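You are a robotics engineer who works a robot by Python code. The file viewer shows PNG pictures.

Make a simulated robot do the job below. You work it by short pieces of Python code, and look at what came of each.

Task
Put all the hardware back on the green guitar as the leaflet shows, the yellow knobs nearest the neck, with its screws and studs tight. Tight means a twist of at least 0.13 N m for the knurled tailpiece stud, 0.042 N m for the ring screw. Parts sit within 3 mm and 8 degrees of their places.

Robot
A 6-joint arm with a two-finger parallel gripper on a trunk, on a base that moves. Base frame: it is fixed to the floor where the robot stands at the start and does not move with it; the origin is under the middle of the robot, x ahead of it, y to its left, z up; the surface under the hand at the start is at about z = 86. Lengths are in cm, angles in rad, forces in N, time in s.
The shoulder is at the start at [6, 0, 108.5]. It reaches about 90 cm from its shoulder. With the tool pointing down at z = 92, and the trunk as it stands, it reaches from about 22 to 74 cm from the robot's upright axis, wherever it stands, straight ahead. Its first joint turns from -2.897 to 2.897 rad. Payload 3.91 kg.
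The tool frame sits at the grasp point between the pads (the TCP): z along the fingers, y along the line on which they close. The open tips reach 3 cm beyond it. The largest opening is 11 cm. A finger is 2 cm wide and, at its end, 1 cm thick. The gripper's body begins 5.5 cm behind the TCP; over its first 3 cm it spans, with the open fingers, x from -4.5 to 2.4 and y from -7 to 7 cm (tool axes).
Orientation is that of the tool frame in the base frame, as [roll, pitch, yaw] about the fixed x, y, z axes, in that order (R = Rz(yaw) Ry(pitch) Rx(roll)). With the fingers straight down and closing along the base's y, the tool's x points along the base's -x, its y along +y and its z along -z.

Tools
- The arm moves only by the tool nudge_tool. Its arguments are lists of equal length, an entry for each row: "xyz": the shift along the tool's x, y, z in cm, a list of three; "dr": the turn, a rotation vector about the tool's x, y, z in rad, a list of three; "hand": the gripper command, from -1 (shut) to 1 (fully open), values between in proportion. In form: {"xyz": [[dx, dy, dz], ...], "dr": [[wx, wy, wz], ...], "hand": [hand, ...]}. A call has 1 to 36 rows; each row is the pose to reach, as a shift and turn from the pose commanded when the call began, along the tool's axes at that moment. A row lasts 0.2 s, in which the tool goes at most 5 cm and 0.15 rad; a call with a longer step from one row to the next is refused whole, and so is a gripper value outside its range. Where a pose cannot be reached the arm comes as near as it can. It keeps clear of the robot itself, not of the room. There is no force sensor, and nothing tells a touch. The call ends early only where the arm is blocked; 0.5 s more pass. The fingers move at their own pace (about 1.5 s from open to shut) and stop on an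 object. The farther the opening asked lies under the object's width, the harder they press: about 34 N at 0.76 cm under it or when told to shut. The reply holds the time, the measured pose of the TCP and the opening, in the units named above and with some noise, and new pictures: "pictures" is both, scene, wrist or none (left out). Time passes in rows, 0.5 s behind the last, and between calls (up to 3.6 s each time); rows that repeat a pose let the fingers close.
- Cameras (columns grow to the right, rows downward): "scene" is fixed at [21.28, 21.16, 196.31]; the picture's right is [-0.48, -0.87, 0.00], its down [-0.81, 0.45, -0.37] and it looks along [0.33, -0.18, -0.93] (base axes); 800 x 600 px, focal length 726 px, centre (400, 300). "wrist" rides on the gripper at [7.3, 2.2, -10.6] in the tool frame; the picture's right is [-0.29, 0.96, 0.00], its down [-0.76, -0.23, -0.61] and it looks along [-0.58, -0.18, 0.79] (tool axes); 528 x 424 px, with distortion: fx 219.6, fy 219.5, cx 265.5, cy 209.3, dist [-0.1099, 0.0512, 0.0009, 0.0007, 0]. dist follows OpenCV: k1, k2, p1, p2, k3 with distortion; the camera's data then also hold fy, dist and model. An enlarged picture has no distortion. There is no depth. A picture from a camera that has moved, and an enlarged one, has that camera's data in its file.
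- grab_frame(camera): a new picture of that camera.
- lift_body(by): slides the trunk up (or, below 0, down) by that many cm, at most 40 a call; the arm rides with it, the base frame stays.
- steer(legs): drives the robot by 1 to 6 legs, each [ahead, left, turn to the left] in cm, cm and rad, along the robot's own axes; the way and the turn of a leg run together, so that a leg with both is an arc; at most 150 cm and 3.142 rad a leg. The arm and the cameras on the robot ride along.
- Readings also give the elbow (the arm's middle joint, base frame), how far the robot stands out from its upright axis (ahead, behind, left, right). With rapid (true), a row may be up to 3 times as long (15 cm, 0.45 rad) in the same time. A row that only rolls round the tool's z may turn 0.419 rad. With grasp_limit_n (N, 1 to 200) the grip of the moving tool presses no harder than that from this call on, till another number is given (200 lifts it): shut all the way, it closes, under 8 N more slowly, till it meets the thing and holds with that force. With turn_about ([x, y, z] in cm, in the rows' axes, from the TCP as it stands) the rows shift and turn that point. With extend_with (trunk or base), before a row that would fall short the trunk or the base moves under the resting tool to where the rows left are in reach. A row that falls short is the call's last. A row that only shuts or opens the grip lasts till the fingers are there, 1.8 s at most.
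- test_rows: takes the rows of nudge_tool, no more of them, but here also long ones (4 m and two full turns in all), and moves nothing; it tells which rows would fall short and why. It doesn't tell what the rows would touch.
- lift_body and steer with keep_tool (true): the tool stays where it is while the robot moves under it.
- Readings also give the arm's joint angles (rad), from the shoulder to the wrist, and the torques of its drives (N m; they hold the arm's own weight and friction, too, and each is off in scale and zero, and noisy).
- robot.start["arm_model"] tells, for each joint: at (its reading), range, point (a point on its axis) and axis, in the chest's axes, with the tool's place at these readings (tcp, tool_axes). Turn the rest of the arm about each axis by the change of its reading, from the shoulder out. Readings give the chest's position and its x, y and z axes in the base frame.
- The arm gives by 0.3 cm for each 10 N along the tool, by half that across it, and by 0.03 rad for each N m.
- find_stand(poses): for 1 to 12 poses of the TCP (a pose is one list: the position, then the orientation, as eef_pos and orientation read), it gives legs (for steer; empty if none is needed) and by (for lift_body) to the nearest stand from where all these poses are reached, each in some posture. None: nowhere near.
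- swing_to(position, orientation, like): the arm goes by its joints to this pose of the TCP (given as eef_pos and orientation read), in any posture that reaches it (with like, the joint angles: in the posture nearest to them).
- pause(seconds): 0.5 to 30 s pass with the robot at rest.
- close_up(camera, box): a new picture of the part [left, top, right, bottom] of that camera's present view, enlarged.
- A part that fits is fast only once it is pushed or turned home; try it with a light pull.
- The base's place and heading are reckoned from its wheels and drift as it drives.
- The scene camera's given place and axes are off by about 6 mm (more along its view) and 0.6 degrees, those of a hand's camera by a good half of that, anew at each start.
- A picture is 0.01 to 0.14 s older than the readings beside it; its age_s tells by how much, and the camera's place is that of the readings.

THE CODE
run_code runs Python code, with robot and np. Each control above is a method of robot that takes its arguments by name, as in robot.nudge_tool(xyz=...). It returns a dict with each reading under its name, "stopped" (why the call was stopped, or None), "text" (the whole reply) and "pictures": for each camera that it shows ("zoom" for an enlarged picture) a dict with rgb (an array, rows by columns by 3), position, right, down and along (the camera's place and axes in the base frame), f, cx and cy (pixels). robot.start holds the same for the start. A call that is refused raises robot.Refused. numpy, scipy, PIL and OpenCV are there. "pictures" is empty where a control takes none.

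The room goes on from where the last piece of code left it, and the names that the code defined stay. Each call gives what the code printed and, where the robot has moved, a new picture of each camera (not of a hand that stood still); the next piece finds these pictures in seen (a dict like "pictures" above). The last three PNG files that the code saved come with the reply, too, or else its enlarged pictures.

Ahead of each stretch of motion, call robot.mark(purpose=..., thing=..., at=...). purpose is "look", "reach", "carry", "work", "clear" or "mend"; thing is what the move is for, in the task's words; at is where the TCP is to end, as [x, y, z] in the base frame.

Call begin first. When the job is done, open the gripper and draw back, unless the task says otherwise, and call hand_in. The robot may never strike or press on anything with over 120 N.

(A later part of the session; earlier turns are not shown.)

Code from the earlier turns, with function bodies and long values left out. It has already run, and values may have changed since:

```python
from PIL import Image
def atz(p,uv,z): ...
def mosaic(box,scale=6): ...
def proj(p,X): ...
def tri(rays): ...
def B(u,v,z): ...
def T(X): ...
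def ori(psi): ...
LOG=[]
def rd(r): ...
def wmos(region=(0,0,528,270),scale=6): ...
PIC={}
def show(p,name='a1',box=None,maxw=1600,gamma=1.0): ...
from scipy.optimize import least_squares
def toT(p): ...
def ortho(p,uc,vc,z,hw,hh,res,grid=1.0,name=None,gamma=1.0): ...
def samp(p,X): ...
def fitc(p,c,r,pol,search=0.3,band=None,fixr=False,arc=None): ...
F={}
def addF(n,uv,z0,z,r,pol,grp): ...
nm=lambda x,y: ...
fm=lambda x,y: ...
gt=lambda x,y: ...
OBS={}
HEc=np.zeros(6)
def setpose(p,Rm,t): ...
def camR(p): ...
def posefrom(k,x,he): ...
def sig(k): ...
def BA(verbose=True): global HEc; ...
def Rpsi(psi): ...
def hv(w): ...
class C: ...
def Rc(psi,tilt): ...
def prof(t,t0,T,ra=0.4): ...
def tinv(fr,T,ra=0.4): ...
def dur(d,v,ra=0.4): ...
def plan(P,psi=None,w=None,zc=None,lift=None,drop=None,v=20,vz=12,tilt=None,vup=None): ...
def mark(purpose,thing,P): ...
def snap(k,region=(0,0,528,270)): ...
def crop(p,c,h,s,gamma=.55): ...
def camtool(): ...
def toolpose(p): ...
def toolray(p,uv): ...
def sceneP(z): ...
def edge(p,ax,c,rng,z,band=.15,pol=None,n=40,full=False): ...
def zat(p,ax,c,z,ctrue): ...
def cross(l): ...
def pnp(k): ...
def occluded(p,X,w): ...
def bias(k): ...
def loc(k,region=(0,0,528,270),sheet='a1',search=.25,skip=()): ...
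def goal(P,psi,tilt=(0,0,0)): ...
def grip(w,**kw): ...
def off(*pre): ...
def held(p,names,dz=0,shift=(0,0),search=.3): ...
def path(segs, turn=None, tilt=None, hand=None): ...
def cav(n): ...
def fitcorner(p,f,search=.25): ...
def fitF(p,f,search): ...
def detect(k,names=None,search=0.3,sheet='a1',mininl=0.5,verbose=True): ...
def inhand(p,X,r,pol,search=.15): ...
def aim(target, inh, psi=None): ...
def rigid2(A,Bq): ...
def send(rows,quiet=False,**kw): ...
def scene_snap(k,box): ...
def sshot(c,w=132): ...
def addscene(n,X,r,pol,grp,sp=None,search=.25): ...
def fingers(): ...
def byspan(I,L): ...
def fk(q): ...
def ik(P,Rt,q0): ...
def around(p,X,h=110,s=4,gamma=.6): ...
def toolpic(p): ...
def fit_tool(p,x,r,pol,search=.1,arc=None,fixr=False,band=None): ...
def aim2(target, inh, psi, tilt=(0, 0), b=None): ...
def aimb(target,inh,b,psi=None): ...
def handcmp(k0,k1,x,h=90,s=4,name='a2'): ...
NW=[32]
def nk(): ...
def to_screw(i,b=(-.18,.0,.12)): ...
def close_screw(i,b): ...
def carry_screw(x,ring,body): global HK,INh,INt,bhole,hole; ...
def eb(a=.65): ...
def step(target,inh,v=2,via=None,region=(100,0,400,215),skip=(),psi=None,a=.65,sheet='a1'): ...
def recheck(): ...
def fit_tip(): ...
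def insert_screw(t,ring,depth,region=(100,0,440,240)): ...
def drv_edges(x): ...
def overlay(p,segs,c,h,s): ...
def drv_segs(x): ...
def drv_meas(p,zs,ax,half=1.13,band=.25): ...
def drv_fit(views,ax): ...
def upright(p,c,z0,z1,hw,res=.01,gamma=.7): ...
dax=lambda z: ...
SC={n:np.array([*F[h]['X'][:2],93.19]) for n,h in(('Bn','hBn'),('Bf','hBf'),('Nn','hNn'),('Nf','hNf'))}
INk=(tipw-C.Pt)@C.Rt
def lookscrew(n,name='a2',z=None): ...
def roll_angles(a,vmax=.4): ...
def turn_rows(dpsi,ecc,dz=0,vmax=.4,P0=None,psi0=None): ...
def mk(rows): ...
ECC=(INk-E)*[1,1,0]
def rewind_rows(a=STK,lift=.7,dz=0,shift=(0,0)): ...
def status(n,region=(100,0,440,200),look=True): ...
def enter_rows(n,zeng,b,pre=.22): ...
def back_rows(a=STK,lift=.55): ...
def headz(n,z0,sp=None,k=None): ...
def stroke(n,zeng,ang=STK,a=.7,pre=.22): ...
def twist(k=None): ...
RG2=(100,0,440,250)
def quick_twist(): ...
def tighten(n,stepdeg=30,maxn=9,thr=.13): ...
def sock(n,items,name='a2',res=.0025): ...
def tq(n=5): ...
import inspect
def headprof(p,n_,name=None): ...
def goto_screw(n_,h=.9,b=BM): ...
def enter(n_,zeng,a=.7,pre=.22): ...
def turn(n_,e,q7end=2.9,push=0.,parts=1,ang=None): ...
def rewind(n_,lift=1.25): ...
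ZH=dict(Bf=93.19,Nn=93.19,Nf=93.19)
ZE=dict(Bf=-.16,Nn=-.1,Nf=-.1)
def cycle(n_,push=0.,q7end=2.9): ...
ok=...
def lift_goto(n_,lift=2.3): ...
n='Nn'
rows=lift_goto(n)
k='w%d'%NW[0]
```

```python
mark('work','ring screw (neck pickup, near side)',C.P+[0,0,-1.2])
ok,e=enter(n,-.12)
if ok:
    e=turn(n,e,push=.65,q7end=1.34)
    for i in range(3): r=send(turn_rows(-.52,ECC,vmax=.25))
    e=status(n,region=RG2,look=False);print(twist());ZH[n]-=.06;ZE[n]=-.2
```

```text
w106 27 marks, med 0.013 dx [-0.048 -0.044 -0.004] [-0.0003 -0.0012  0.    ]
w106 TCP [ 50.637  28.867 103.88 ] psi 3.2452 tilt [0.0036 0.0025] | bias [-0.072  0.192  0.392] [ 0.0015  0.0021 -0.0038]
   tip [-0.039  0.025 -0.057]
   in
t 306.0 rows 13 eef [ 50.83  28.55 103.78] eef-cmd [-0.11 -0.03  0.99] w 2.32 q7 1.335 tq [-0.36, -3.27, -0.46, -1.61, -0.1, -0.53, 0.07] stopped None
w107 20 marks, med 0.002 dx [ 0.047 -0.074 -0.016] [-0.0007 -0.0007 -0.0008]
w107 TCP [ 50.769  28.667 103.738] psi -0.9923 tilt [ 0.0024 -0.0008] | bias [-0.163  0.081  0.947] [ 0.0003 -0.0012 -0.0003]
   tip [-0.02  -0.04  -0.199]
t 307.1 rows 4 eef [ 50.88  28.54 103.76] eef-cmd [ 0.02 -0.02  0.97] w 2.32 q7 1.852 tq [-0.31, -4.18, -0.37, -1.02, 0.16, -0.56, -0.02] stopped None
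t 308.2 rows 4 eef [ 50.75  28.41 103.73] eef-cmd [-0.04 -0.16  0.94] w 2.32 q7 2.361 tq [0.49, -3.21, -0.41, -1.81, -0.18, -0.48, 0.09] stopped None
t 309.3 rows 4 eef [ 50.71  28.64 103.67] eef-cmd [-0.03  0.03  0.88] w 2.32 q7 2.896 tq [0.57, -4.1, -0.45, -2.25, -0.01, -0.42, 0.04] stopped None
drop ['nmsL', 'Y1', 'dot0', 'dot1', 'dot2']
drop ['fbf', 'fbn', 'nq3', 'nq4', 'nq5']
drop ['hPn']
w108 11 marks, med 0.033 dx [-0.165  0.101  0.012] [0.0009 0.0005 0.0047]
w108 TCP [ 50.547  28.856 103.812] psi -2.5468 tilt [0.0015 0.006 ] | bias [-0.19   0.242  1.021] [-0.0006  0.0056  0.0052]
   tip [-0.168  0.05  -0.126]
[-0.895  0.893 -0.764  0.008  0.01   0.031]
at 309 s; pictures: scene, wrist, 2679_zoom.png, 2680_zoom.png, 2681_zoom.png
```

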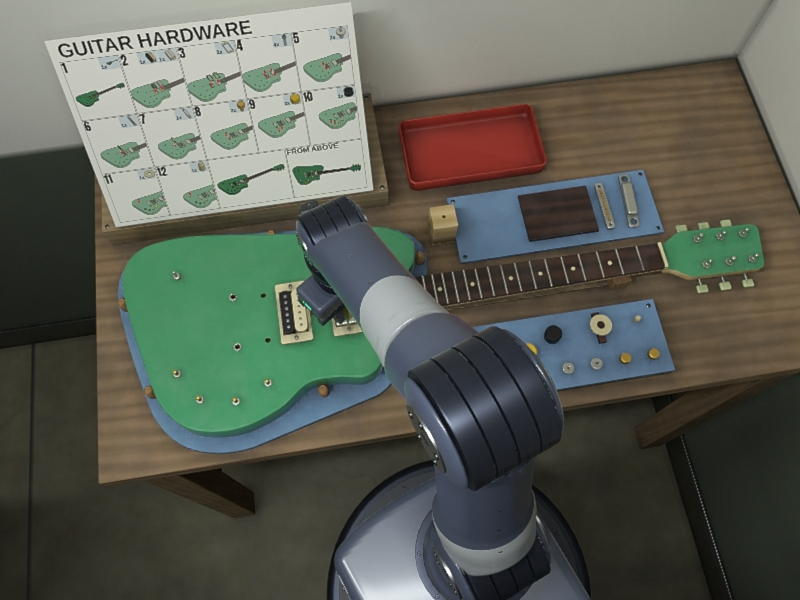

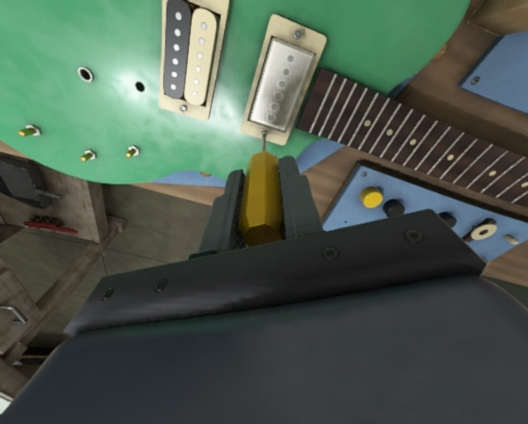

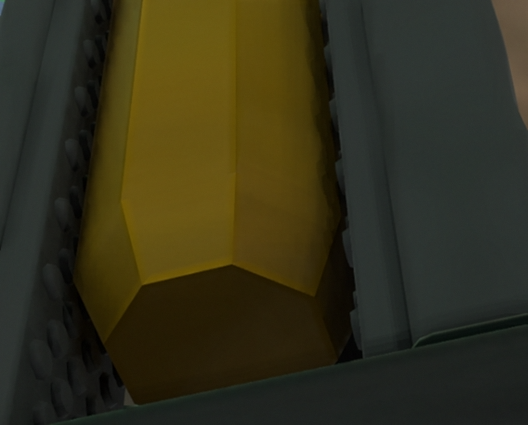

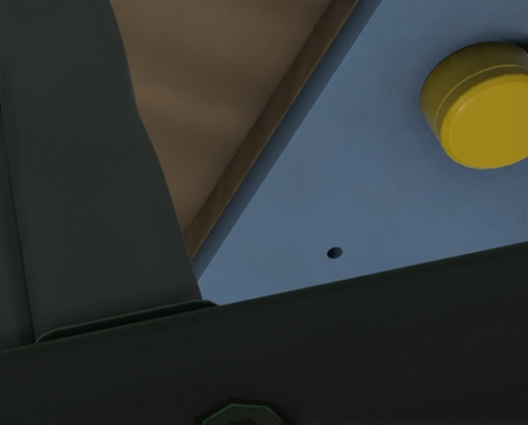

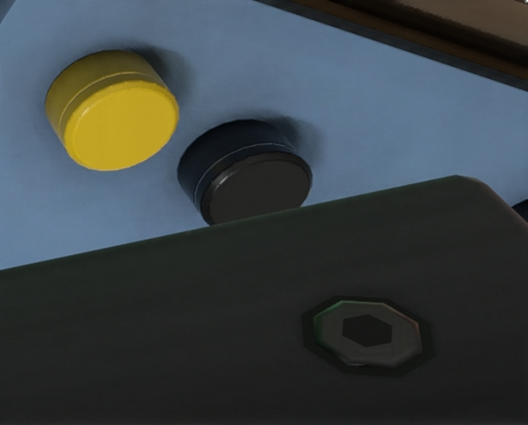

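```python
def scenecheck(names=None):
    out={}
    names=names or [m for m,f in F.items() if f['on'] and f.get('r')]
    cache=[]
    for m in names:
        f=F[m];sp=None
        for c0,s in cache:
            q=proj(s,f['X'])
            if 60<q[0]<s['rgb'].shape[1]-60 and 60<q[1]<s['rgb'].shape[0]-60: sp=s;break
        if sp is None: sp=sshot(f['X']);cache.append((f['X'],sp))
        try: q=fitc(sp,f['X'],f['r'],f['pol'],.25)
        except Exception as ex: q=None
        if q is None: print(m,'none');continue
        o=OBS['s0'].get(m)
        ref=atz(PIC['s0'],o['q'],f['X'][2]) if o is not None and 'q' in o else f['X']
        out[m]=(q['c']-ref)[:2];print(m,f['grp'],f['X'].round(2),'moved',(q['c']-ref)[:2].round(3),'r %.3f inl %.2f'%(q['r'],q['inl']))
    return out
print({m:(f['grp'],f['on']) for m,f in F.items()})
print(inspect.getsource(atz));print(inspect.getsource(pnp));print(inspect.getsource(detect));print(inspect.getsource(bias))
mv=scenecheck()
```

```text
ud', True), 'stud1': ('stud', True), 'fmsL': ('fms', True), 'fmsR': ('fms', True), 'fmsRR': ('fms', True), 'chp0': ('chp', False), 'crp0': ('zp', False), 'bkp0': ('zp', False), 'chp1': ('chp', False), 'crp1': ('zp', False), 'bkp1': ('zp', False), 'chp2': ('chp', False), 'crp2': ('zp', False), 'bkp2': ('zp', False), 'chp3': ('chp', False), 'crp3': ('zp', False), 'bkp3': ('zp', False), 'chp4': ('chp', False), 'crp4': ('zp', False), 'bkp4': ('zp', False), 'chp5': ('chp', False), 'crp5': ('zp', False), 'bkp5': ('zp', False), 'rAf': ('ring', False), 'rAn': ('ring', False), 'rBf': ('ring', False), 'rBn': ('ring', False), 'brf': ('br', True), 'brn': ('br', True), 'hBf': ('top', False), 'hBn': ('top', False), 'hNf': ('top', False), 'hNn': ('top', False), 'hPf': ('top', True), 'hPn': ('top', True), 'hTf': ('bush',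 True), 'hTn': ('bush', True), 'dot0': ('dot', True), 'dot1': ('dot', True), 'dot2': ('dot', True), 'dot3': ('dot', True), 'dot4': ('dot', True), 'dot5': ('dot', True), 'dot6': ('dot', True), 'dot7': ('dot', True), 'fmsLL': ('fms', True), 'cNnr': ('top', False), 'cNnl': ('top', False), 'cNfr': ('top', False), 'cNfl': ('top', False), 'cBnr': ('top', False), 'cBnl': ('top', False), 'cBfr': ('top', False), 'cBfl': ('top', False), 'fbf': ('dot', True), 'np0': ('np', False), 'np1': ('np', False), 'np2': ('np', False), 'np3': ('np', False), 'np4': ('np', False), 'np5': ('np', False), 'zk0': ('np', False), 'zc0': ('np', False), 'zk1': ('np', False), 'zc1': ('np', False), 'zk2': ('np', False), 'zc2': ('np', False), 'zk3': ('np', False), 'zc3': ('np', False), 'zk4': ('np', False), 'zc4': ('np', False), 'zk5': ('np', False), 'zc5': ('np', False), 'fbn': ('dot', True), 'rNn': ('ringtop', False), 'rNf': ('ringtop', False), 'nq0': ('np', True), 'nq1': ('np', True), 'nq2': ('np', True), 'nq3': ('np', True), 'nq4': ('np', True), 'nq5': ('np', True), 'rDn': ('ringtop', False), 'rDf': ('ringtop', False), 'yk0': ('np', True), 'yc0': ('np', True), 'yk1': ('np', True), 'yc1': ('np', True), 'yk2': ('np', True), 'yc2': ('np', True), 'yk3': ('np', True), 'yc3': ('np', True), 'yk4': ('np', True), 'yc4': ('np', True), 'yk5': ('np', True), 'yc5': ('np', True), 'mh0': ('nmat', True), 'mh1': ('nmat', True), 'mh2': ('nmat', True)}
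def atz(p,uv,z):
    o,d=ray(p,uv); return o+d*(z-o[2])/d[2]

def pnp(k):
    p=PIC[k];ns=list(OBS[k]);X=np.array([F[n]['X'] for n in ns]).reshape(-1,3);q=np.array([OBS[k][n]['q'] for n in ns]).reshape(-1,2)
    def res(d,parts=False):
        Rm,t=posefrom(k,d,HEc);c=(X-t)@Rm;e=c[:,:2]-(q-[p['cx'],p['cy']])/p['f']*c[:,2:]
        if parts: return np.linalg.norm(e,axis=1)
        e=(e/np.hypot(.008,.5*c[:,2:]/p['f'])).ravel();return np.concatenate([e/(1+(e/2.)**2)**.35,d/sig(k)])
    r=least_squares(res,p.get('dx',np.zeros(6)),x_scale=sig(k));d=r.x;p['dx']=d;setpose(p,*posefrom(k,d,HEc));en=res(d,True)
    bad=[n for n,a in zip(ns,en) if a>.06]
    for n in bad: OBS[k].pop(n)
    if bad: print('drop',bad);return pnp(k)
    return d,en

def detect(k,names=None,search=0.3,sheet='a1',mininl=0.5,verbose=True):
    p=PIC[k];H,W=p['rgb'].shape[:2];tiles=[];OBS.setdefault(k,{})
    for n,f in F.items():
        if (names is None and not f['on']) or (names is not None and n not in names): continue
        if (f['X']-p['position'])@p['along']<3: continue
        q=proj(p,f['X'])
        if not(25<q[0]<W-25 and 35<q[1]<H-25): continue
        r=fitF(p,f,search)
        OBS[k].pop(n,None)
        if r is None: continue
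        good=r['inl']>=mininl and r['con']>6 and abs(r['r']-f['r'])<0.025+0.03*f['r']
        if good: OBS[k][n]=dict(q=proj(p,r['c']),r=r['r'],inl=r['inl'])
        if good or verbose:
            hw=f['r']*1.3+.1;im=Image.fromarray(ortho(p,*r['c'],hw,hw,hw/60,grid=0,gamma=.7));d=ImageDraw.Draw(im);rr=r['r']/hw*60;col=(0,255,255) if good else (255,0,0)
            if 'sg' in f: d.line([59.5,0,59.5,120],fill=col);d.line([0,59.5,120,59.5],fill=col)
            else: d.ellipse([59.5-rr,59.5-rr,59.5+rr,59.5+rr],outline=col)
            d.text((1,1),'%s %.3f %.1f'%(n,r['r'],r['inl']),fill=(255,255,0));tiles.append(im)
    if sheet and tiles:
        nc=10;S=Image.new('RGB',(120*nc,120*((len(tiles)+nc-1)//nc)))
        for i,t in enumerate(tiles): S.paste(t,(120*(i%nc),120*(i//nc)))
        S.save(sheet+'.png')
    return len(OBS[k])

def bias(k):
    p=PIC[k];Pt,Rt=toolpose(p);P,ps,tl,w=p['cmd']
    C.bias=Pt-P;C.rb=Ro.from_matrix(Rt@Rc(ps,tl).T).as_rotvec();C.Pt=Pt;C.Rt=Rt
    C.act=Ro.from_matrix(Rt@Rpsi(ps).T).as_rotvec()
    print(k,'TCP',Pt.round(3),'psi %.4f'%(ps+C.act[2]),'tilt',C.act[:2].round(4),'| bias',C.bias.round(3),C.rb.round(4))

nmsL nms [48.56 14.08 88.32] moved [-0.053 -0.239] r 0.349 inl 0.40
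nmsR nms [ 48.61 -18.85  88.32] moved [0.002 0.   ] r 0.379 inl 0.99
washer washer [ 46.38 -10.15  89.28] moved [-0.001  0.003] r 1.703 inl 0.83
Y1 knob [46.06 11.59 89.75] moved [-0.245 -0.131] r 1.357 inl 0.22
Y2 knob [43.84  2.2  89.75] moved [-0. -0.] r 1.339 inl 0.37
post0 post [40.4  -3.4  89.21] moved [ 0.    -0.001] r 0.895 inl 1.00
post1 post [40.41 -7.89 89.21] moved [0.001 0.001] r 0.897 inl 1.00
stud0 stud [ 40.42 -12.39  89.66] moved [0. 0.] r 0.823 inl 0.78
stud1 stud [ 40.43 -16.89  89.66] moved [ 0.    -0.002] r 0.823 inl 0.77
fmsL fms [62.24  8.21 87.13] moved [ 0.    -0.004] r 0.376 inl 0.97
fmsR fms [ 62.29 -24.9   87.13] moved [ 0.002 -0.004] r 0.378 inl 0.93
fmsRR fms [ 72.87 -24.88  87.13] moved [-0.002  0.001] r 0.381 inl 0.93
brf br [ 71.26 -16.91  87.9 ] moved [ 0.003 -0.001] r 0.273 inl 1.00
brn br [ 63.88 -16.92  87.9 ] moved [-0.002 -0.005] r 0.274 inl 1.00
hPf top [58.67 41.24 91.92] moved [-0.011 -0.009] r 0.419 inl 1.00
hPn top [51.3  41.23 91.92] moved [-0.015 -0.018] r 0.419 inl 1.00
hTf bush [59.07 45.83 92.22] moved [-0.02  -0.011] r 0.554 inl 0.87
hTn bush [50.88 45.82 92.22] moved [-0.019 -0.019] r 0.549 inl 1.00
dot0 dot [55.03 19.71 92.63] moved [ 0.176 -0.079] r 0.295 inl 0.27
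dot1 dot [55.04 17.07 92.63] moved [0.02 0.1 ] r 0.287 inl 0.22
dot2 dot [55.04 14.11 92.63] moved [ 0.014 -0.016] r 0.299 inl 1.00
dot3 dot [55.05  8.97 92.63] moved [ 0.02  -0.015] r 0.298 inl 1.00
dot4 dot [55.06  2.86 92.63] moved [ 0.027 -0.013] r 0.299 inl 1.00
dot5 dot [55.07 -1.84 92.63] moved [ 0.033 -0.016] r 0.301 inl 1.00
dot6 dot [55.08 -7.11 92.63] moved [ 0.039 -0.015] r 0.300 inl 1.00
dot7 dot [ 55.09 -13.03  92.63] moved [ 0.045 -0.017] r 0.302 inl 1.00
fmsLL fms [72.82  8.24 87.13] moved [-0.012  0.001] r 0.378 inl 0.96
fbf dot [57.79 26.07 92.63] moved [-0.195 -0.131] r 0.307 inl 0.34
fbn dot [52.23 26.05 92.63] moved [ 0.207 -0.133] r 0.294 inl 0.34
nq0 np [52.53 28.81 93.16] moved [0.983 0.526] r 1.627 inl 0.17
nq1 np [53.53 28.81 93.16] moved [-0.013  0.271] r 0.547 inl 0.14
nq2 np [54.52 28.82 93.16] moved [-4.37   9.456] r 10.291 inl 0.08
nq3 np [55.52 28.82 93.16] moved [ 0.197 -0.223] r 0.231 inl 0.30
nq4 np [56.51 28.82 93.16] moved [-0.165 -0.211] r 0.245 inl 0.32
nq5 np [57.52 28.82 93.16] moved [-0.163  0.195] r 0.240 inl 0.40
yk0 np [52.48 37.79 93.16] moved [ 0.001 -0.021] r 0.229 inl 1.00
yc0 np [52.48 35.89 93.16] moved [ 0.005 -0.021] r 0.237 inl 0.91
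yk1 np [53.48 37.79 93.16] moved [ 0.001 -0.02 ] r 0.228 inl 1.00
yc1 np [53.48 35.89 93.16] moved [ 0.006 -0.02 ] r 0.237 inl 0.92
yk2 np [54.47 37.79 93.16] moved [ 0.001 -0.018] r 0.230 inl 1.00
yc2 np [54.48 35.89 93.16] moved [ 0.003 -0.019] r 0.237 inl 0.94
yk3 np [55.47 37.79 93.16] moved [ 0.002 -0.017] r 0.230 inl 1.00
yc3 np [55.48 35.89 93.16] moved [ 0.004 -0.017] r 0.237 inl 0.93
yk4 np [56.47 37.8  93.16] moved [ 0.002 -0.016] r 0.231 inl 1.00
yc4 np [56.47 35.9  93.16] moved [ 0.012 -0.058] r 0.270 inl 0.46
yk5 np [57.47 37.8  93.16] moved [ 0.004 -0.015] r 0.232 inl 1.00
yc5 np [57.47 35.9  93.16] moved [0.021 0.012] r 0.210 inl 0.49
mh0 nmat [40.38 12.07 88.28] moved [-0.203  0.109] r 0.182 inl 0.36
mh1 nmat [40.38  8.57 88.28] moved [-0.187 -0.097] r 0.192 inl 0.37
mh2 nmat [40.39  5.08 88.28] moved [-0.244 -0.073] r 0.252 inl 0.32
at 309 s; pictures: 2695_zoom.png, 2696_zoom.png, 2697_zoom.png
```

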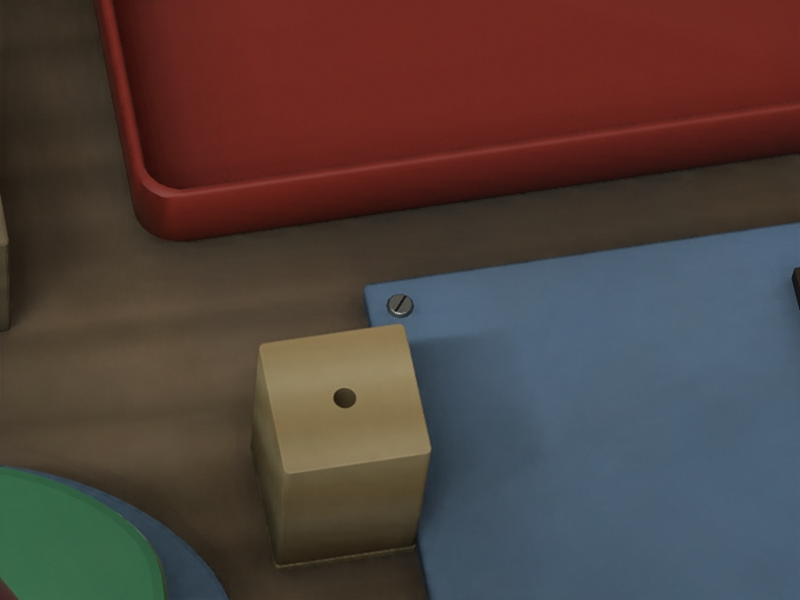

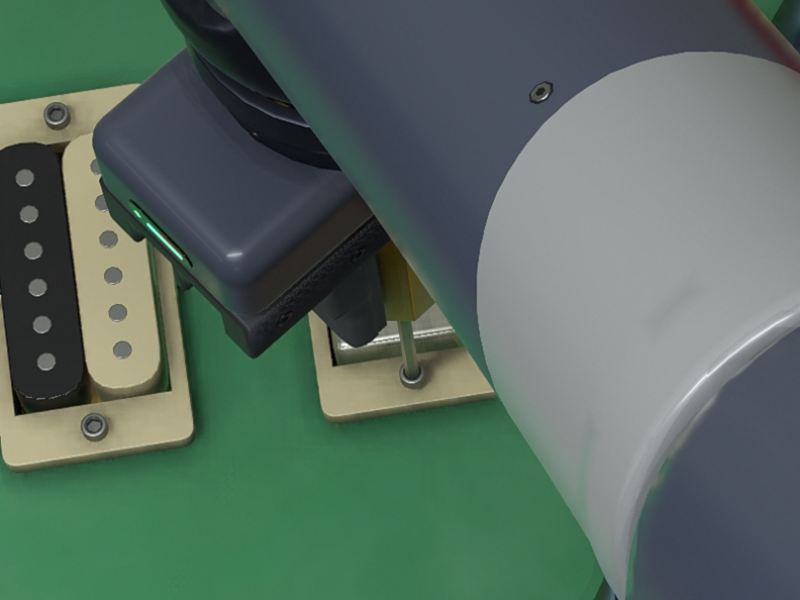

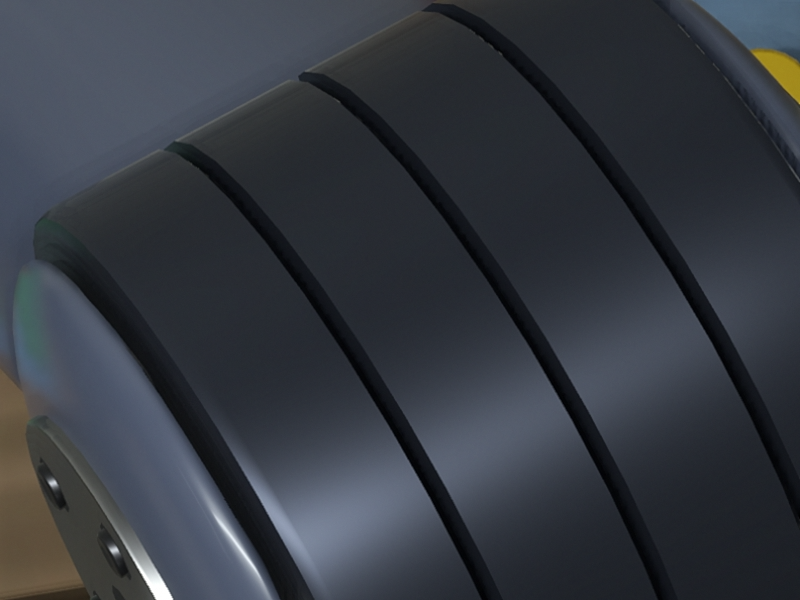

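```python
GUIT=['hPf','hPn','hTf','hTn','fbf','fbn']+['dot%d'%i for i in range(8)]+['hBf','hBn','hNf','hNn']
def guitar_update(mv,good):
    A=[];y=[]
    for m in good:
        X=F[m]['X'];A+=[[1,0,-(X[1]-30)],[0,1,X[0]-55]];y+=list(mv[m])
    x=np.linalg.lstsq(np.array(A),np.array(y),rcond=None)[0];print('guitar move',x.round(4),'res',np.abs(np.array(A)@x-y).max().round(4))
    f=lambda X:X+np.array([x[0]-x[2]*(X[1]-30),x[1]+x[2]*(X[0]-55),0])
    for m in GUIT+['nq%d'%i for i in range(6)]+GEXTRA:
        F[m]['X']=f(F[m]['X'])
        if m in OBS['s0']:
            o=OBS['s0'][m];o['q']=proj(PIC['s0'],f(atz(PIC['s0'],o['q'],F[m]['X'][2])))
    for m in SC: SC[m]=f(SC[m])
GEXTRA=[]
guitar_update(mv,['hPf','hPn','hTf','hTn']+['dot%d'%i for i in range(2,8)])
for a in('yk','yc'):
    for i in range(6):
        m=a+str(i);d=np.array([.003,-.021+.0012*i,0]);F[m]['X']=F[m]['X']+d
        if m in OBS['s0']: o=OBS['s0'][m];o['q']=proj(PIC['s0'],atz(PIC['s0'],o['q'],F[m]['X'][2])+d)
def pnp(k,first=True):
    p=PIC[k];ns=list(OBS[k]);X=np.array([F[n]['X'] for n in ns]).reshape(-1,3);q=np.array([OBS[k][n]['q'] for n in ns]).reshape(-1,2)
    def res(d,parts=False,s=2.):
        Rm,t=posefrom(k,d,HEc);c=(X-t)@Rm;e=c[:,:2]-(q-[p['cx'],p['cy']])/p['f']*c[:,2:]
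        if parts: return np.linalg.norm(e,axis=1)
        e=(e/np.hypot(.008,.5*c[:,2:]/p['f'])).ravel();return np.concatenate([e/(1+(e/s)**2)**.35,d/sig(k)])
    d=np.zeros(6) if first else p['dx']
    for s in (20.,6.,2.): d=least_squares(lambda d:res(d,s=s),d,x_scale=sig(k)).x
    p['dx']=d;setpose(p,*posefrom(k,d,HEc));en=res(d,True)
    bad=[n for n,a in zip(ns,en) if a>.06]
    for n in bad: OBS[k].pop(n)
    if bad: print('drop',bad);return pnp(k,False)
    p['res']=dict(zip(ns,en))
    return d,en
def reloc(k,sheet='a1'):
    p=PIC[k];w=p['reading']['grip_width']
    names=[n for n,f in F.items() if f['on'] and not occluded(p,f['X'],w)]
    detect(k,names,search=.3,sheet=sheet);d,en=pnp(k);print(k,len(en),'med %.3f'%np.median(en),d.round(4));bias(k);print({a:round(float(b),3) for a,b in p['res'].items()})
reloc('w108');print((C.Pt+C.Rt@INk-SC[n]).round(3))
```

```text
guitar move [-0.0019 -0.015   0.0011] res 0.0031
drop ['nmsL', 'Y1', 'dot0', 'dot1', 'dot2']
drop ['hPn', 'fbf', 'fbn', 'nq3', 'nq4', 'nq5']
drop ['yc5']
drop ['yk5']
w108 6 med 0.031 [-0.1686  0.0442  0.0712  0.0006  0.001   0.0018]
w108 TCP [ 50.532  28.816 103.875] psi -2.5497 tilt [0.0012 0.0065] | bias [-0.204  0.203  1.084] [-0.0009  0.0061  0.0023]
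{'yk0': 0.025, 'yc0': 0.041, 'yk1': 0.006, 'yk2': 0.017, 'yk3': 0.037, 'yk4': 0.057}
[-0.187  0.027 -0.063]
at 309 s; pictures: a1.png
```

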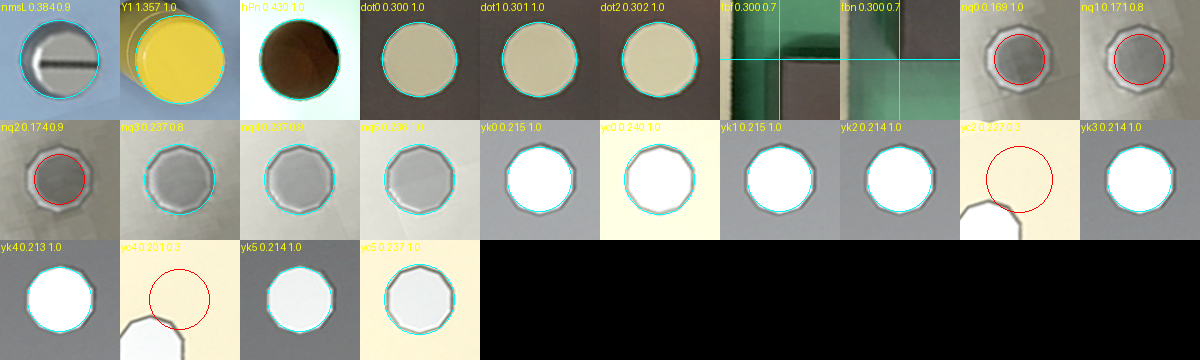

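```python
e=status(n,region=RG2,look=False);k='w%d'%NW[0];print({a:round(float(b),3) for a,b in PIC[k]['res'].items()})
show(PIC['w108'],'a2') if 'show' in globals() and False else None
Image.fromarray(PIC['w108']['rgb']).resize((1400,int(1400*PIC['w108']['rgb'].shape[0]/PIC['w108']['rgb'].shape[1]))).save('a2.png')
```

```text
drop ['nmsL', 'Y1', 'dot0', 'dot1', 'dot2']
drop ['hPn', 'fbf', 'fbn', 'nq3', 'nq4', 'nq5']
drop ['yk0']
w109 7 marks, med 0.034 dx [-0.177  0.096  0.067] [0.0007 0.001  0.0024]
w109 TCP [ 50.524  28.864 103.87 ] psi -2.5491 tilt [0.0013 0.0065] | bias [-0.212  0.251  1.08 ] [-0.0007  0.0061  0.0029]
   tip [-0.195  0.077 -0.067]
{'yk1': 0.055, 'yk2': 0.036, 'yk3': 0.017, 'yk4': 0.005, 'yc4': 0.034, 'yk5': 0.023, 'yc5': 0.047}
at 309 s; pictures: a2.png
```

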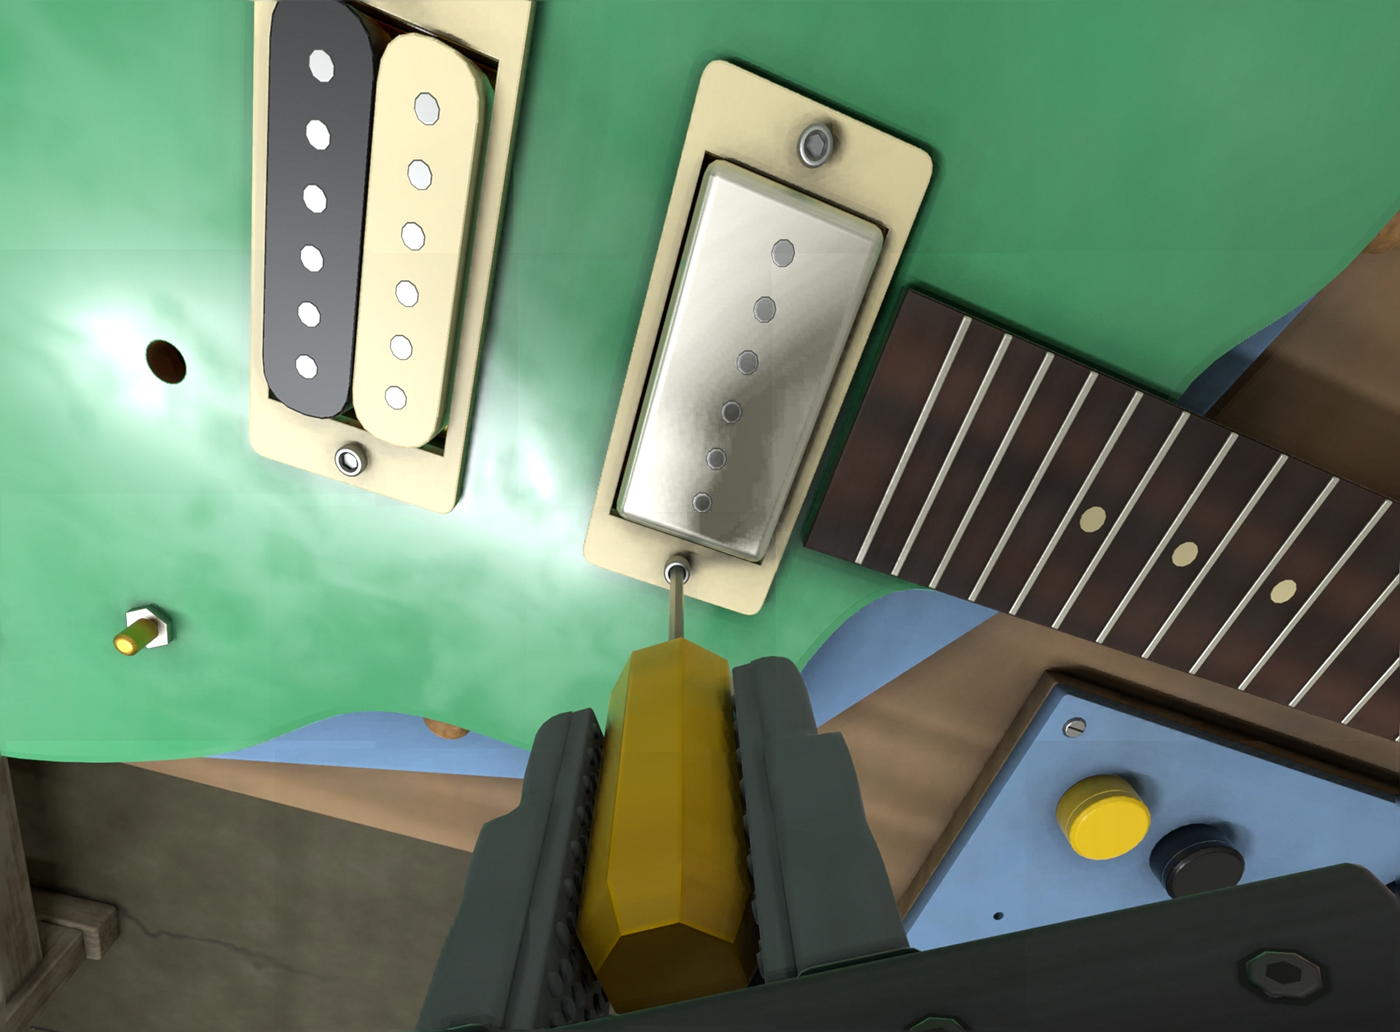

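```python
_sig=sig
def sig(k):
    if k[0]=='s' or k.startswith('w0'): return _sig(k)
    return np.array([.08,.08,.08,.0015,.0015,.0015])*PIC[k].get('loose',1.)
PIC['w109']['loose']=20
reloc('w109');reloc('w109');print((C.Pt+C.Rt@INk-SC[n]).round(3));print(LOG[-1]['orientation'],LOG[-1]['joint angles'],C.psi)
```

```text
w109 17 med 0.007 [-0.1981  0.0018 -0.0708  0.0078 -0.0056  0.0209]
w109 TCP [ 50.609  28.717 103.674] psi -2.5306 tilt [ 0.0083 -0.0001] | bias [-0.128  0.103  0.883] [ 0.0062 -0.0005  0.0214]
{'hPn': 0.005, 'dot0': 0.011, 'dot1': 0.012, 'dot2': 0.006, 'fbf': 0.007, 'fbn': 0.009, 'nq3': 0.015, 'nq4': 0.02, 'nq5': 0.017, 'yk0': 0.005, 'yk1': 0.005, 'yk2': 0.005, 'yk3': 0.007, 'yk4': 0.005, 'yc4': 0.006, 'yk5': 0.007, 'yc5': 0.004}
w109 18 med 0.007 [-0.1346  0.0167 -0.0797  0.0072 -0.0026  0.021 ]
w109 TCP [ 50.641  28.725 103.687] psi -2.5306 tilt [0.0077 0.0029] | bias [-0.095  0.111  0.896] [0.0056 0.0025 0.0214]
{'nmsL': 0.007, 'hPn': 0.008, 'dot0': 0.012, 'dot1': 0.014, 'dot2': 0.007, 'fbf': 0.005, 'fbn': 0.013, 'nq3': 0.016, 'nq4': 0.021, 'nq5': 0.018, 'yk0': 0.003, 'yk1': 0.004, 'yk2': 0.005, 'yk3': 0.006, 'yk4': 0.004, 'yc4': 0.006, 'yk5': 0.007, 'yc5': 0.002}
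[-0.041  0.007 -0.25 ]
[-3.139, 0.001, 0.252] [-0.005, 0.335, 0.0, 1.768, 0.003, 1.04, 2.896] -2.5519999999999996
at 309 s; pictures: a1.png
```

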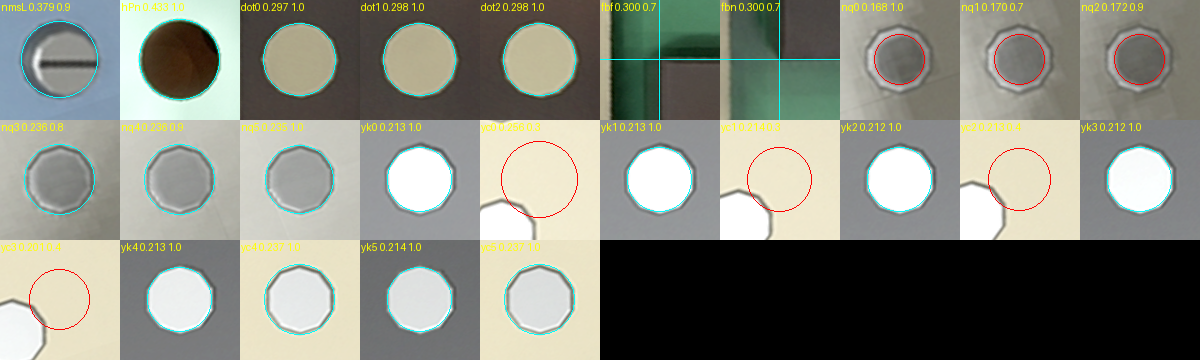

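```python
def sig(k):
    if k[0]=='s' or k.startswith('w0'): return _sig(k)
    return np.array([.1,.1,.08,.0018,.0018,.008])*PIC[k].get('loose',1.)
def cycle(n_,push=0.,q7end=2.9,lift=1.25):
    rewind(n_,lift)
    ok,e=enter(n_,ZE[n_])
    if not ok: return False
    e=turn(n_,e,push=push,q7end=q7end);ZH[n_]-=.06;ZE[n_]=max(ZE[n_]-.063,-.41);return True
ZE[n]=-.21
ok=cycle(n,lift=1.9)
if ok: ok=cycle(n)
if ok: ok=cycle(n,push=.15)
```

```text
drop ['hPf', 'hPn', 'hTn']
w110 23 marks, med 0.015 dx [-0.094 -0.046 -0.034] [ 0.0028 -0.0019  0.002 ]
w110 TCP [ 50.619  28.795 104.747] psi 3.2455 tilt [0.0039 0.0033] | bias [-0.091  0.119  0.056] [0.0019 0.0029 0.0015]
   tip [-0.066 -0.024  0.809]
   head [(93.253, np.float64(0.282), 1.0)]
drop ['hPf', 'hPn', 'hTn']
w111 24 marks, med 0.013 dx [-0.095  0.054  0.031] [ 0.0026 -0.0005  0.0015]
w111 TCP [ 50.643  28.791 103.72 ] psi 3.2421 tilt [0.0081 0.0062] | bias [-0.144  0.104  0.263] [ 0.006   0.0058 -0.0019]
   tip [-0.073  0.016 -0.218]
   in
t 319.5 rows 17 eef [ 50.74  28.63 103.77] eef-cmd [-0.08  0.    0.38] w 2.32 q7 2.906 tq [0.35, -10.1, -0.46, -5.55, 0.02, -0.23, 0.08] stopped None
drop ['hPn']
w112 19 marks, med 0.013 dx [-0.07   0.043 -0.019] [ 0.002  -0.0006  0.0053]
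w112 TCP [ 50.674  28.778 103.653] psi -2.5531 tilt [0.0018 0.009 ] | bias [-0.14   0.153  0.261] [-0.0003  0.0086  0.0019]
   tip [-0.073 -0.005 -0.285]
drop ['hPf', 'hPn', 'hTn']
w113 23 marks, med 0.014 dx [-0.131 -0.069 -0.087] [ 0.0031 -0.002  -0.0108]
w113 TCP [ 50.73   28.801 104.765] psi 3.2420 tilt [0.0044 0.0047] | bias [-0.057  0.115  0.123] [ 0.0023  0.0043 -0.009 ]
   tip [ 0.031 -0.013  0.827]
   head [(93.183, np.float64(0.283), 1.0)]
drop ['hPf', 'hPn', 'hTn']
w114 22 marks, med 0.015 dx [-0.048  0.042 -0.003] [ 0.0013 -0.0016  0.0037]
w114 TCP [ 50.637  28.771 103.751] psi 3.2514 tilt [0.0094 0.0053] | bias [-0.142  0.085  0.404] [0.0073 0.005  0.0004]
   tip [-0.069  0.012 -0.187]
   in
t 329.4 rows 17 eef [ 50.69  28.5  103.66] eef-cmd [-0.12 -0.12  0.38] w 2.32 q7 2.897 tq [0.82, -9.8, -0.37, -4.69, -0.31, -0.42, -0.03] stopped None
drop ['hPn']
w115 16 marks, med 0.012 dx [-0.21   0.087 -0.065] [-0.0003 -0.0001  0.009 ]
w115 TCP [ 50.674  28.754 103.589] psi -2.5502 tilt [0.0038 0.0086] | bias [-0.131  0.129  0.307] [0.0017 0.0083 0.0078]
   tip [-0.069 -0.008 -0.348]
drop ['hPf', 'hPn', 'hTn']
w116 22 marks, med 0.014 dx [-0.121  0.003 -0.044] [ 0.0032 -0.0008 -0.0009]
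w116 TCP [ 50.679  28.838 104.667] psi 3.2395 tilt [0.0036 0.0034] | bias [-0.099  0.15   0.135] [0.0015 0.003  0.0005]
   tip [-0.007  0.015  0.73 ]
   head [(93.124, np.float64(0.282), 1.0)]
drop ['hPf', 'hPn', 'hTn']
w117 23 marks, med 0.015 dx [-0.18   0.081  0.083] [ 0.0033 -0.0016  0.0016]
w117 TCP [ 50.647  28.809 103.632] psi 3.2395 tilt [0.0065 0.0065] | bias [-0.147  0.139  0.357] [0.0044 0.0061 0.0005]
   tip [-0.072  0.017 -0.306]
   in
t 339.4 rows 17 eef [ 50.64  28.57 103.61] eef-cmd [-0.18 -0.03  0.55] w 2.32 q7 2.899 tq [0.08, -8.39, -0.55, -5.02, -0.32, -0.81, 0.04] stopped None
drop ['hPn']
w118 18 marks, med 0.014 dx [-0.154  0.143 -0.029] [ 0.0026 -0.0002  0.0162]
w118 TCP [ 50.637  28.714 103.515] psi -2.5412 tilt [0.0075 0.0054] | bias [-0.184  0.107  0.454] [0.0055 0.005  0.0158]
   tip [-0.072 -0.006 -0.423]
at 339 s; pictures: scene, wrist, 2899_zoom.png, 2900_zoom.png, 2901_zoom.png
```

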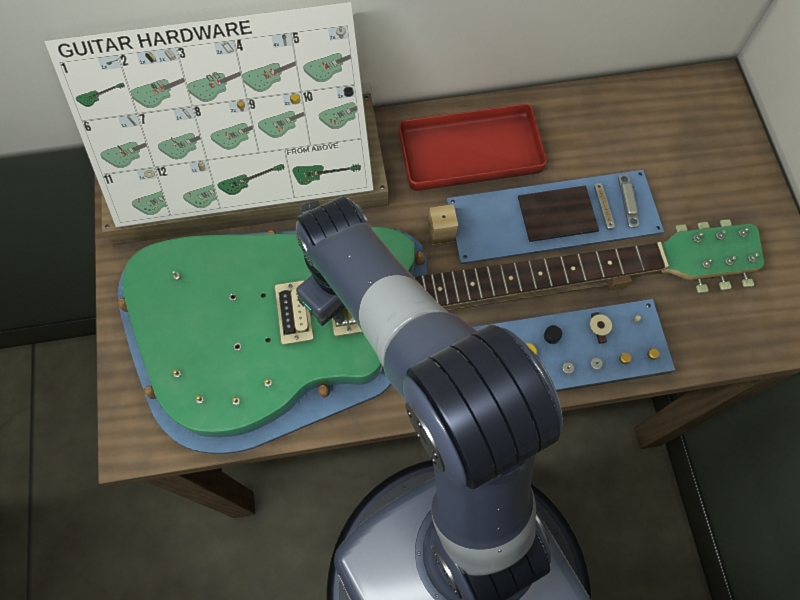

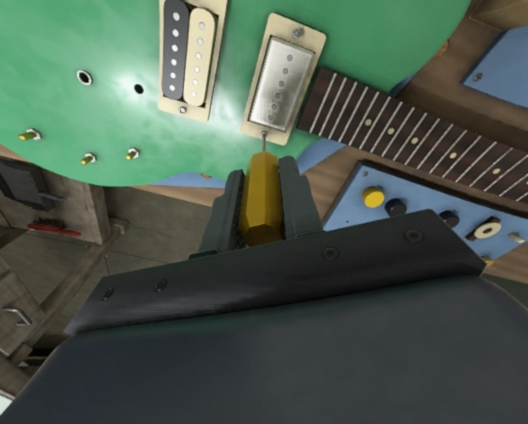

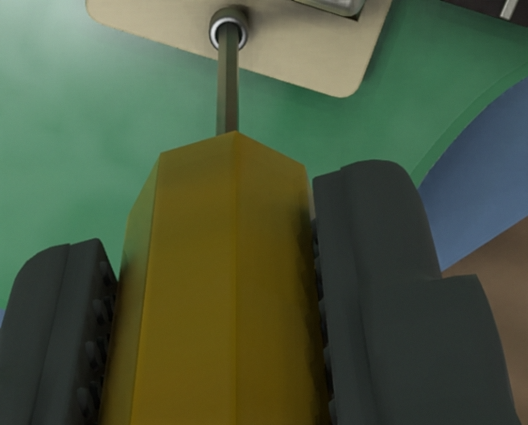

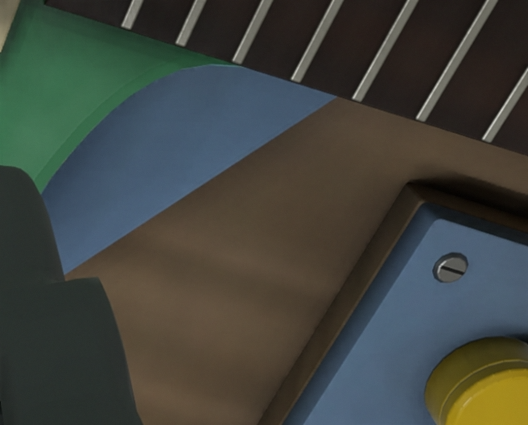

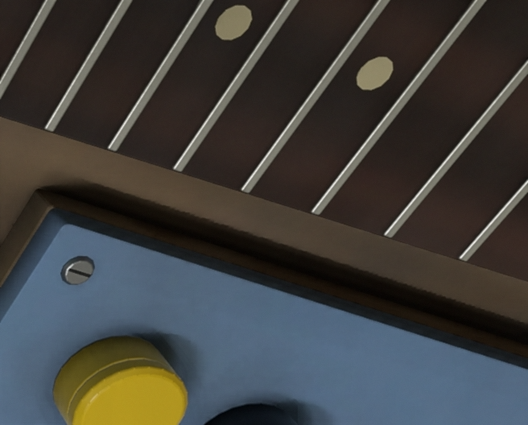

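```python
def resid(k,use):
    p=PIC[k];w=p['reading']['grip_width']
    names=[m for m,f in F.items() if f['on'] and not occluded(p,f['X'],w)]
    detect(k,names,search=.3,sheet=None);allo=dict(OBS[k])
    OBS[k]={m:o for m,o in allo.items() if use(m)}
    d,en=pnp(k);print(k,len(en),'med %.3f'%np.median(en),d.round(4));bias(k)
    for m,o in allo.items(): print('  ',m,(atz(p,o['q'],F[m]['X'][2])-F[m]['X'])[:2].round(3),'r %.3f/%.3f'%(o['r'],F[m]['r']),'*' if m in OBS[k] else '')
notpole=lambda m:m[:2] not in('nq','yk','yc')
resid('w116',notpole);print((C.Pt+C.Rt@INk-SC[n]).round(3))
resid('w105',notpole)
resid('w101',notpole)
```

```text
w116 12 med 0.012 [-0.0806  0.0357 -0.0535  0.0015 -0.0006 -0.0029]
w116 TCP [ 50.721  28.867 104.656] psi 3.2375 tilt [0.002  0.0035] | bias [-0.057  0.18   0.124] [-0.0001  0.0032 -0.0015]
   nmsL [-0.005  0.01 ] r 0.381/0.378 *
   Y1 [-0.005  0.009] r 1.336/1.342 *
   hPf [-0.004  0.006] r 0.421/0.421 *
   hPn [-0.007 -0.008] r 0.427/0.422 *
   hTn [-0.005 -0.026] r 0.547/0.565 *
   dot0 [ 0.001 -0.006] r 0.297/0.301 *
   dot1 [-0.    -0.007] r 0.297/0.302 *
   dot2 [ 0.009 -0.01 ] r 0.297/0.303 *
   fbf [0.009 0.01 ] r 0.300/0.300 *
   fbn [0.03  0.002] r 0.300/0.300 *
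   nq0 [0.062 0.001] r 0.235/0.238 
   nq1 [0.06  0.002] r 0.235/0.238 
   nq2 [0.059 0.002] r 0.235/0.238 
   nq3 [0.055 0.002] r 0.234/0.238 
   nq4 [0.059 0.002] r 0.234/0.238 
   nq5 [0.055 0.005] r 0.234/0.238 
   yk0 [ 0.063 -0.019] r 0.213/0.228 
   yk1 [ 0.061 -0.018] r 0.213/0.228 
   yk2 [ 0.058 -0.016] r 0.214/0.228 
   yk3 [ 0.056 -0.013] r 0.214/0.228 
   yk4 [ 0.056 -0.01 ] r 0.215/0.228 
   yk5 [ 0.053 -0.007] r 0.216/0.228 
   yc5 [ 0.062 -0.003] r 0.239/0.237 
   mh0 [-0.009  0.001] r 0.199/0.205 *
   mh1 [-0.008  0.005] r 0.200/0.205 *
[0.034 0.027 0.718]
w105 12 med 0.007 [-0.0199  0.0342 -0.1024  0.0036 -0.0012 -0.0019]
w105 TCP [ 50.677  28.814 104.88 ] psi 3.2455 tilt [0.0064 0.0017] | bias [-0.003  0.113  0.123] [ 0.0044  0.0013 -0.0035]
   nmsL [0.005 0.005] r 0.382/0.378 *
   Y1 [0.005 0.003] r 1.339/1.342 *
   hPf [0.002 0.001] r 0.420/0.421 *
   hPn [-0.004  0.002] r 0.427/0.422 *
   hTn [-0.002 -0.01 ] r 0.548/0.565 *
   dot0 [-0.005 -0.005] r 0.297/0.301 *
   dot1 [-0.007 -0.004] r 0.297/0.302 *
   dot2 [-0.    -0.002] r 0.297/0.303 *
   fbf [0.007 0.014] r 0.300/0.300 *
   fbn [0.023 0.002] r 0.300/0.300 *
   nq0 [0.024 0.002] r 0.233/0.238 
   nq1 [0.022 0.004] r 0.235/0.238 
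   nq2 [0.021 0.003] r 0.235/0.238 
   nq3 [0.018 0.003] r 0.235/0.238 
   nq4 [0.021 0.002] r 0.234/0.238 
   nq5 [0.017 0.004] r 0.234/0.238 
   yk0 [ 0.004 -0.007] r 0.215/0.228 
   yc0 [ 0.008 -0.001] r 0.242/0.237 
   yk1 [ 0.002 -0.008] r 0.215/0.228 
   yc1 [ 0.008 -0.002] r 0.241/0.237 
   yk2 [-0.    -0.008] r 0.216/0.228 
   yc2 [ 0.006 -0.003] r 0.241/0.237 
   yk3 [-0.003 -0.007] r 0.215/0.228 
   yk4 [-0.002 -0.006] r 0.215/0.228 
   yk5 [-0.005 -0.006] r 0.215/0.228 
   yc5 [ 0.002 -0.002] r 0.239/0.237 
   mh0 [-0.01  -0.008] r 0.200/0.205 *
   mh1 [-0.008 -0.004] r 0.201/0.205 *
w101 6 med 0.004 [-0.0953 -0.1002 -0.0608  0.0004  0.0009 -0.0032]
w101 TCP [ 59.208  36.855 104.361] psi 3.3347 tilt [-0.0014  0.0031] | bias [0.031 0.182 0.005] [-0.0034  0.0027 -0.0043]
   nmsL [-0.002  0.   ] r 0.388/0.378 *
   hPf [0.    0.005] r 0.433/0.421 *
   hTf [-0.003  0.002] r 0.544/0.565 *
   hTn [ 0.001 -0.004] r 0.550/0.565 *
   dot0 [-0.008 -0.015] r 0.299/0.301 *
   fbn [0.031 0.014] r 0.300/0.300 *
   nq0 [0.036 0.011] r 0.242/0.238 
   nq1 [0.033 0.013] r 0.241/0.238 
   nq2 [0.032 0.012] r 0.240/0.238 
   nq3 [0.028 0.011] r 0.240/0.238 
   nq4 [0.031 0.01 ] r 0.239/0.238 
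   nq5 [0.028 0.011] r 0.239/0.238 
   yk5 [0.01  0.003] r 0.214/0.228
at 339 s; pictures: none, as the robot has not moved
```

```python
for i in range(6):
    F['nq%d'%i]['X']=F['nq%d'%i]['X']+[.056,.002,0]
    for a in('yk','yc'): F[a+str(i)]['X']=F[a+str(i)]['X']+[.058,-.012+.002*i,0]
def pnp(k,first=True):
    p=PIC[k];ns=list(OBS[k]);X0=np.array([F[n]['X'] for n in ns]).reshape(-1,3);q=np.array([OBS[k][n]['q'] for n in ns]).reshape(-1,2)
    gN=np.array([n[:2]=='nq' for n in ns]);gB=np.array([n[:2] in('yk','yc') for n in ns])
    sg=np.r_[sig(k),[.02]*4]
    def res(d,parts=False,s=2.):
        X=X0.copy();X[gN,:2]+=d[6:8];X[gB,:2]+=d[8:10]
        Rm,t=posefrom(k,d[:6],HEc);c=(X-t)@Rm;e=c[:,:2]-(q-[p['cx'],p['cy']])/p['f']*c[:,2:]
        if parts: return np.linalg.norm(e,axis=1)
        e=(e/np.hypot(.008,.5*c[:,2:]/p['f'])).ravel();return np.concatenate([e/(1+(e/s)**2)**.35,d/sg])
    d=np.zeros(10) if first else np.r_[p['dx'],np.zeros(4)]
    for s in (20.,6.,2.): d=least_squares(lambda d:res(d,s=s),d,x_scale=sg).x
    p['dx']=d[:6];setpose(p,*posefrom(k,d[:6],HEc));en=res(d,True);p['pk']=d[6:]
    bad=[n for n,a in zip(ns,en) if a>.06]
    for n in bad: OBS[k].pop(n)
    if bad: print('drop',bad);return pnp(k,False)
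    p['res']=dict(zip(ns,en))
    if np.abs(d[6:]).max()>.015: print('   pickups off by',d[6:].round(3))
    return d[:6],en
reloc('w118',sheet=None);print((C.Pt+C.Rt@INk-SC[n]).round(3))
def finish(n_):
    ZE[n_]=-.39
    ok=cycle(n_,push=.65,q7end=1.86)
    if ok:
        for i in range(2): r=send(turn_rows(-.52,ECC,vmax=.25))
        e=status(n_,region=RG2,look=False);print(twist())
finish(n)
```

```text
w118 19 med 0.005 [-0.1309  0.1407 -0.0424  0.002  -0.0011  0.0131]
w118 TCP [ 50.663  28.726 103.497] psi -2.5443 tilt [0.0069 0.0046] | bias [-0.158  0.119  0.436] [0.0049 0.0042 0.0127]
{'nmsL': 0.032, 'hPn': 0.008, 'dot0': 0.008, 'dot1': 0.005, 'dot2': 0.004, 'fbf': 0.009, 'fbn': 0.018, 'nq3': 0.001, 'nq4': 0.003, 'nq5': 0.002, 'yk0': 0.002, 'yc0': 0.011, 'yk1': 0.001, 'yk2': 0.002, 'yk3': 0.005, 'yk4': 0.004, 'yc4': 0.009, 'yk5': 0.008, 'yc5': 0.003}
[-0.037 -0.001 -0.441]
w119 26 marks, med 0.006 dx [-0.204 -0.039 -0.041] [ 0.0018 -0.0017 -0.0073]
w119 TCP [ 50.738  28.792 104.39 ] psi 3.2373 tilt [0.0049 0.0045] | bias [-0.057  0.122  0.08 ] [ 0.0029  0.0041 -0.0047]
   tip [ 0.04  -0.017  0.452]
   head [(92.927, np.float64(0.281), 1.0)]
w120 25 marks, med 0.006 dx [ 0.039 -0.033 -0.073] [ 0.0011 -0.0032  0.0001]
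w120 TCP [ 50.662  28.825 103.594] psi 3.2432 tilt [0.006  0.0037] | bias [-0.114  0.15   0.334] [0.004  0.0033 0.0012]
   tip [-0.027  0.028 -0.343]
   in
t 348.7 rows 14 eef [ 50.95  28.38 103.52] eef-cmd [ 0.02 -0.18  0.96] w 2.32 q7 1.857 tq [0.33, -3.4, -0.54, -1.71, 0.23, -0.65, 0.09] stopped None
w121 16 marks, med 0.004 dx [-0.138  0.005  0.018] [0.     0.001  0.0145]
w121 TCP [ 50.772  28.69  103.505] psi -1.5030 tilt [-0.0008  0.0061] | bias [-0.158  0.131  0.948] [-0.0029  0.0057  0.017 ]
   tip [-0.029 -0.034 -0.433]
t 349.8 rows 4 eef [ 50.71  28.67 103.53] eef-cmd [-0.15  0.1   0.97] w 2.32 q7 2.381 tq [-0.06, -4.62, -0.48, -1.46, -0.1, -0.79, 0.17] stopped None
t 351.1 rows 4 eef [ 50.57  28.48 103.47] eef-cmd [-0.24 -0.13  0.91] w 2.32 q7 2.892 tq [0.74, -3.56, -0.4, -1.48, -0.11, -0.5, 0.14] stopped None
w122 23 marks, med 0.007 dx [-0.134  0.028 -0.001] [ 0.0009 -0.0012 -0.0001]
w122 TCP [ 50.653  28.705 103.465] psi -2.5556 tilt [0.0092 0.0035] | bias [-0.149  0.091  0.908] [0.0071 0.0031 0.0044]
   tip [-0.034  0.002 -0.472]
[-0.901  0.895 -0.764  0.01   0.005  0.033]
at 351 s; pictures: scene, wrist, 2984_zoom.png, 2985_zoom.png, 2986_zoom.png
```

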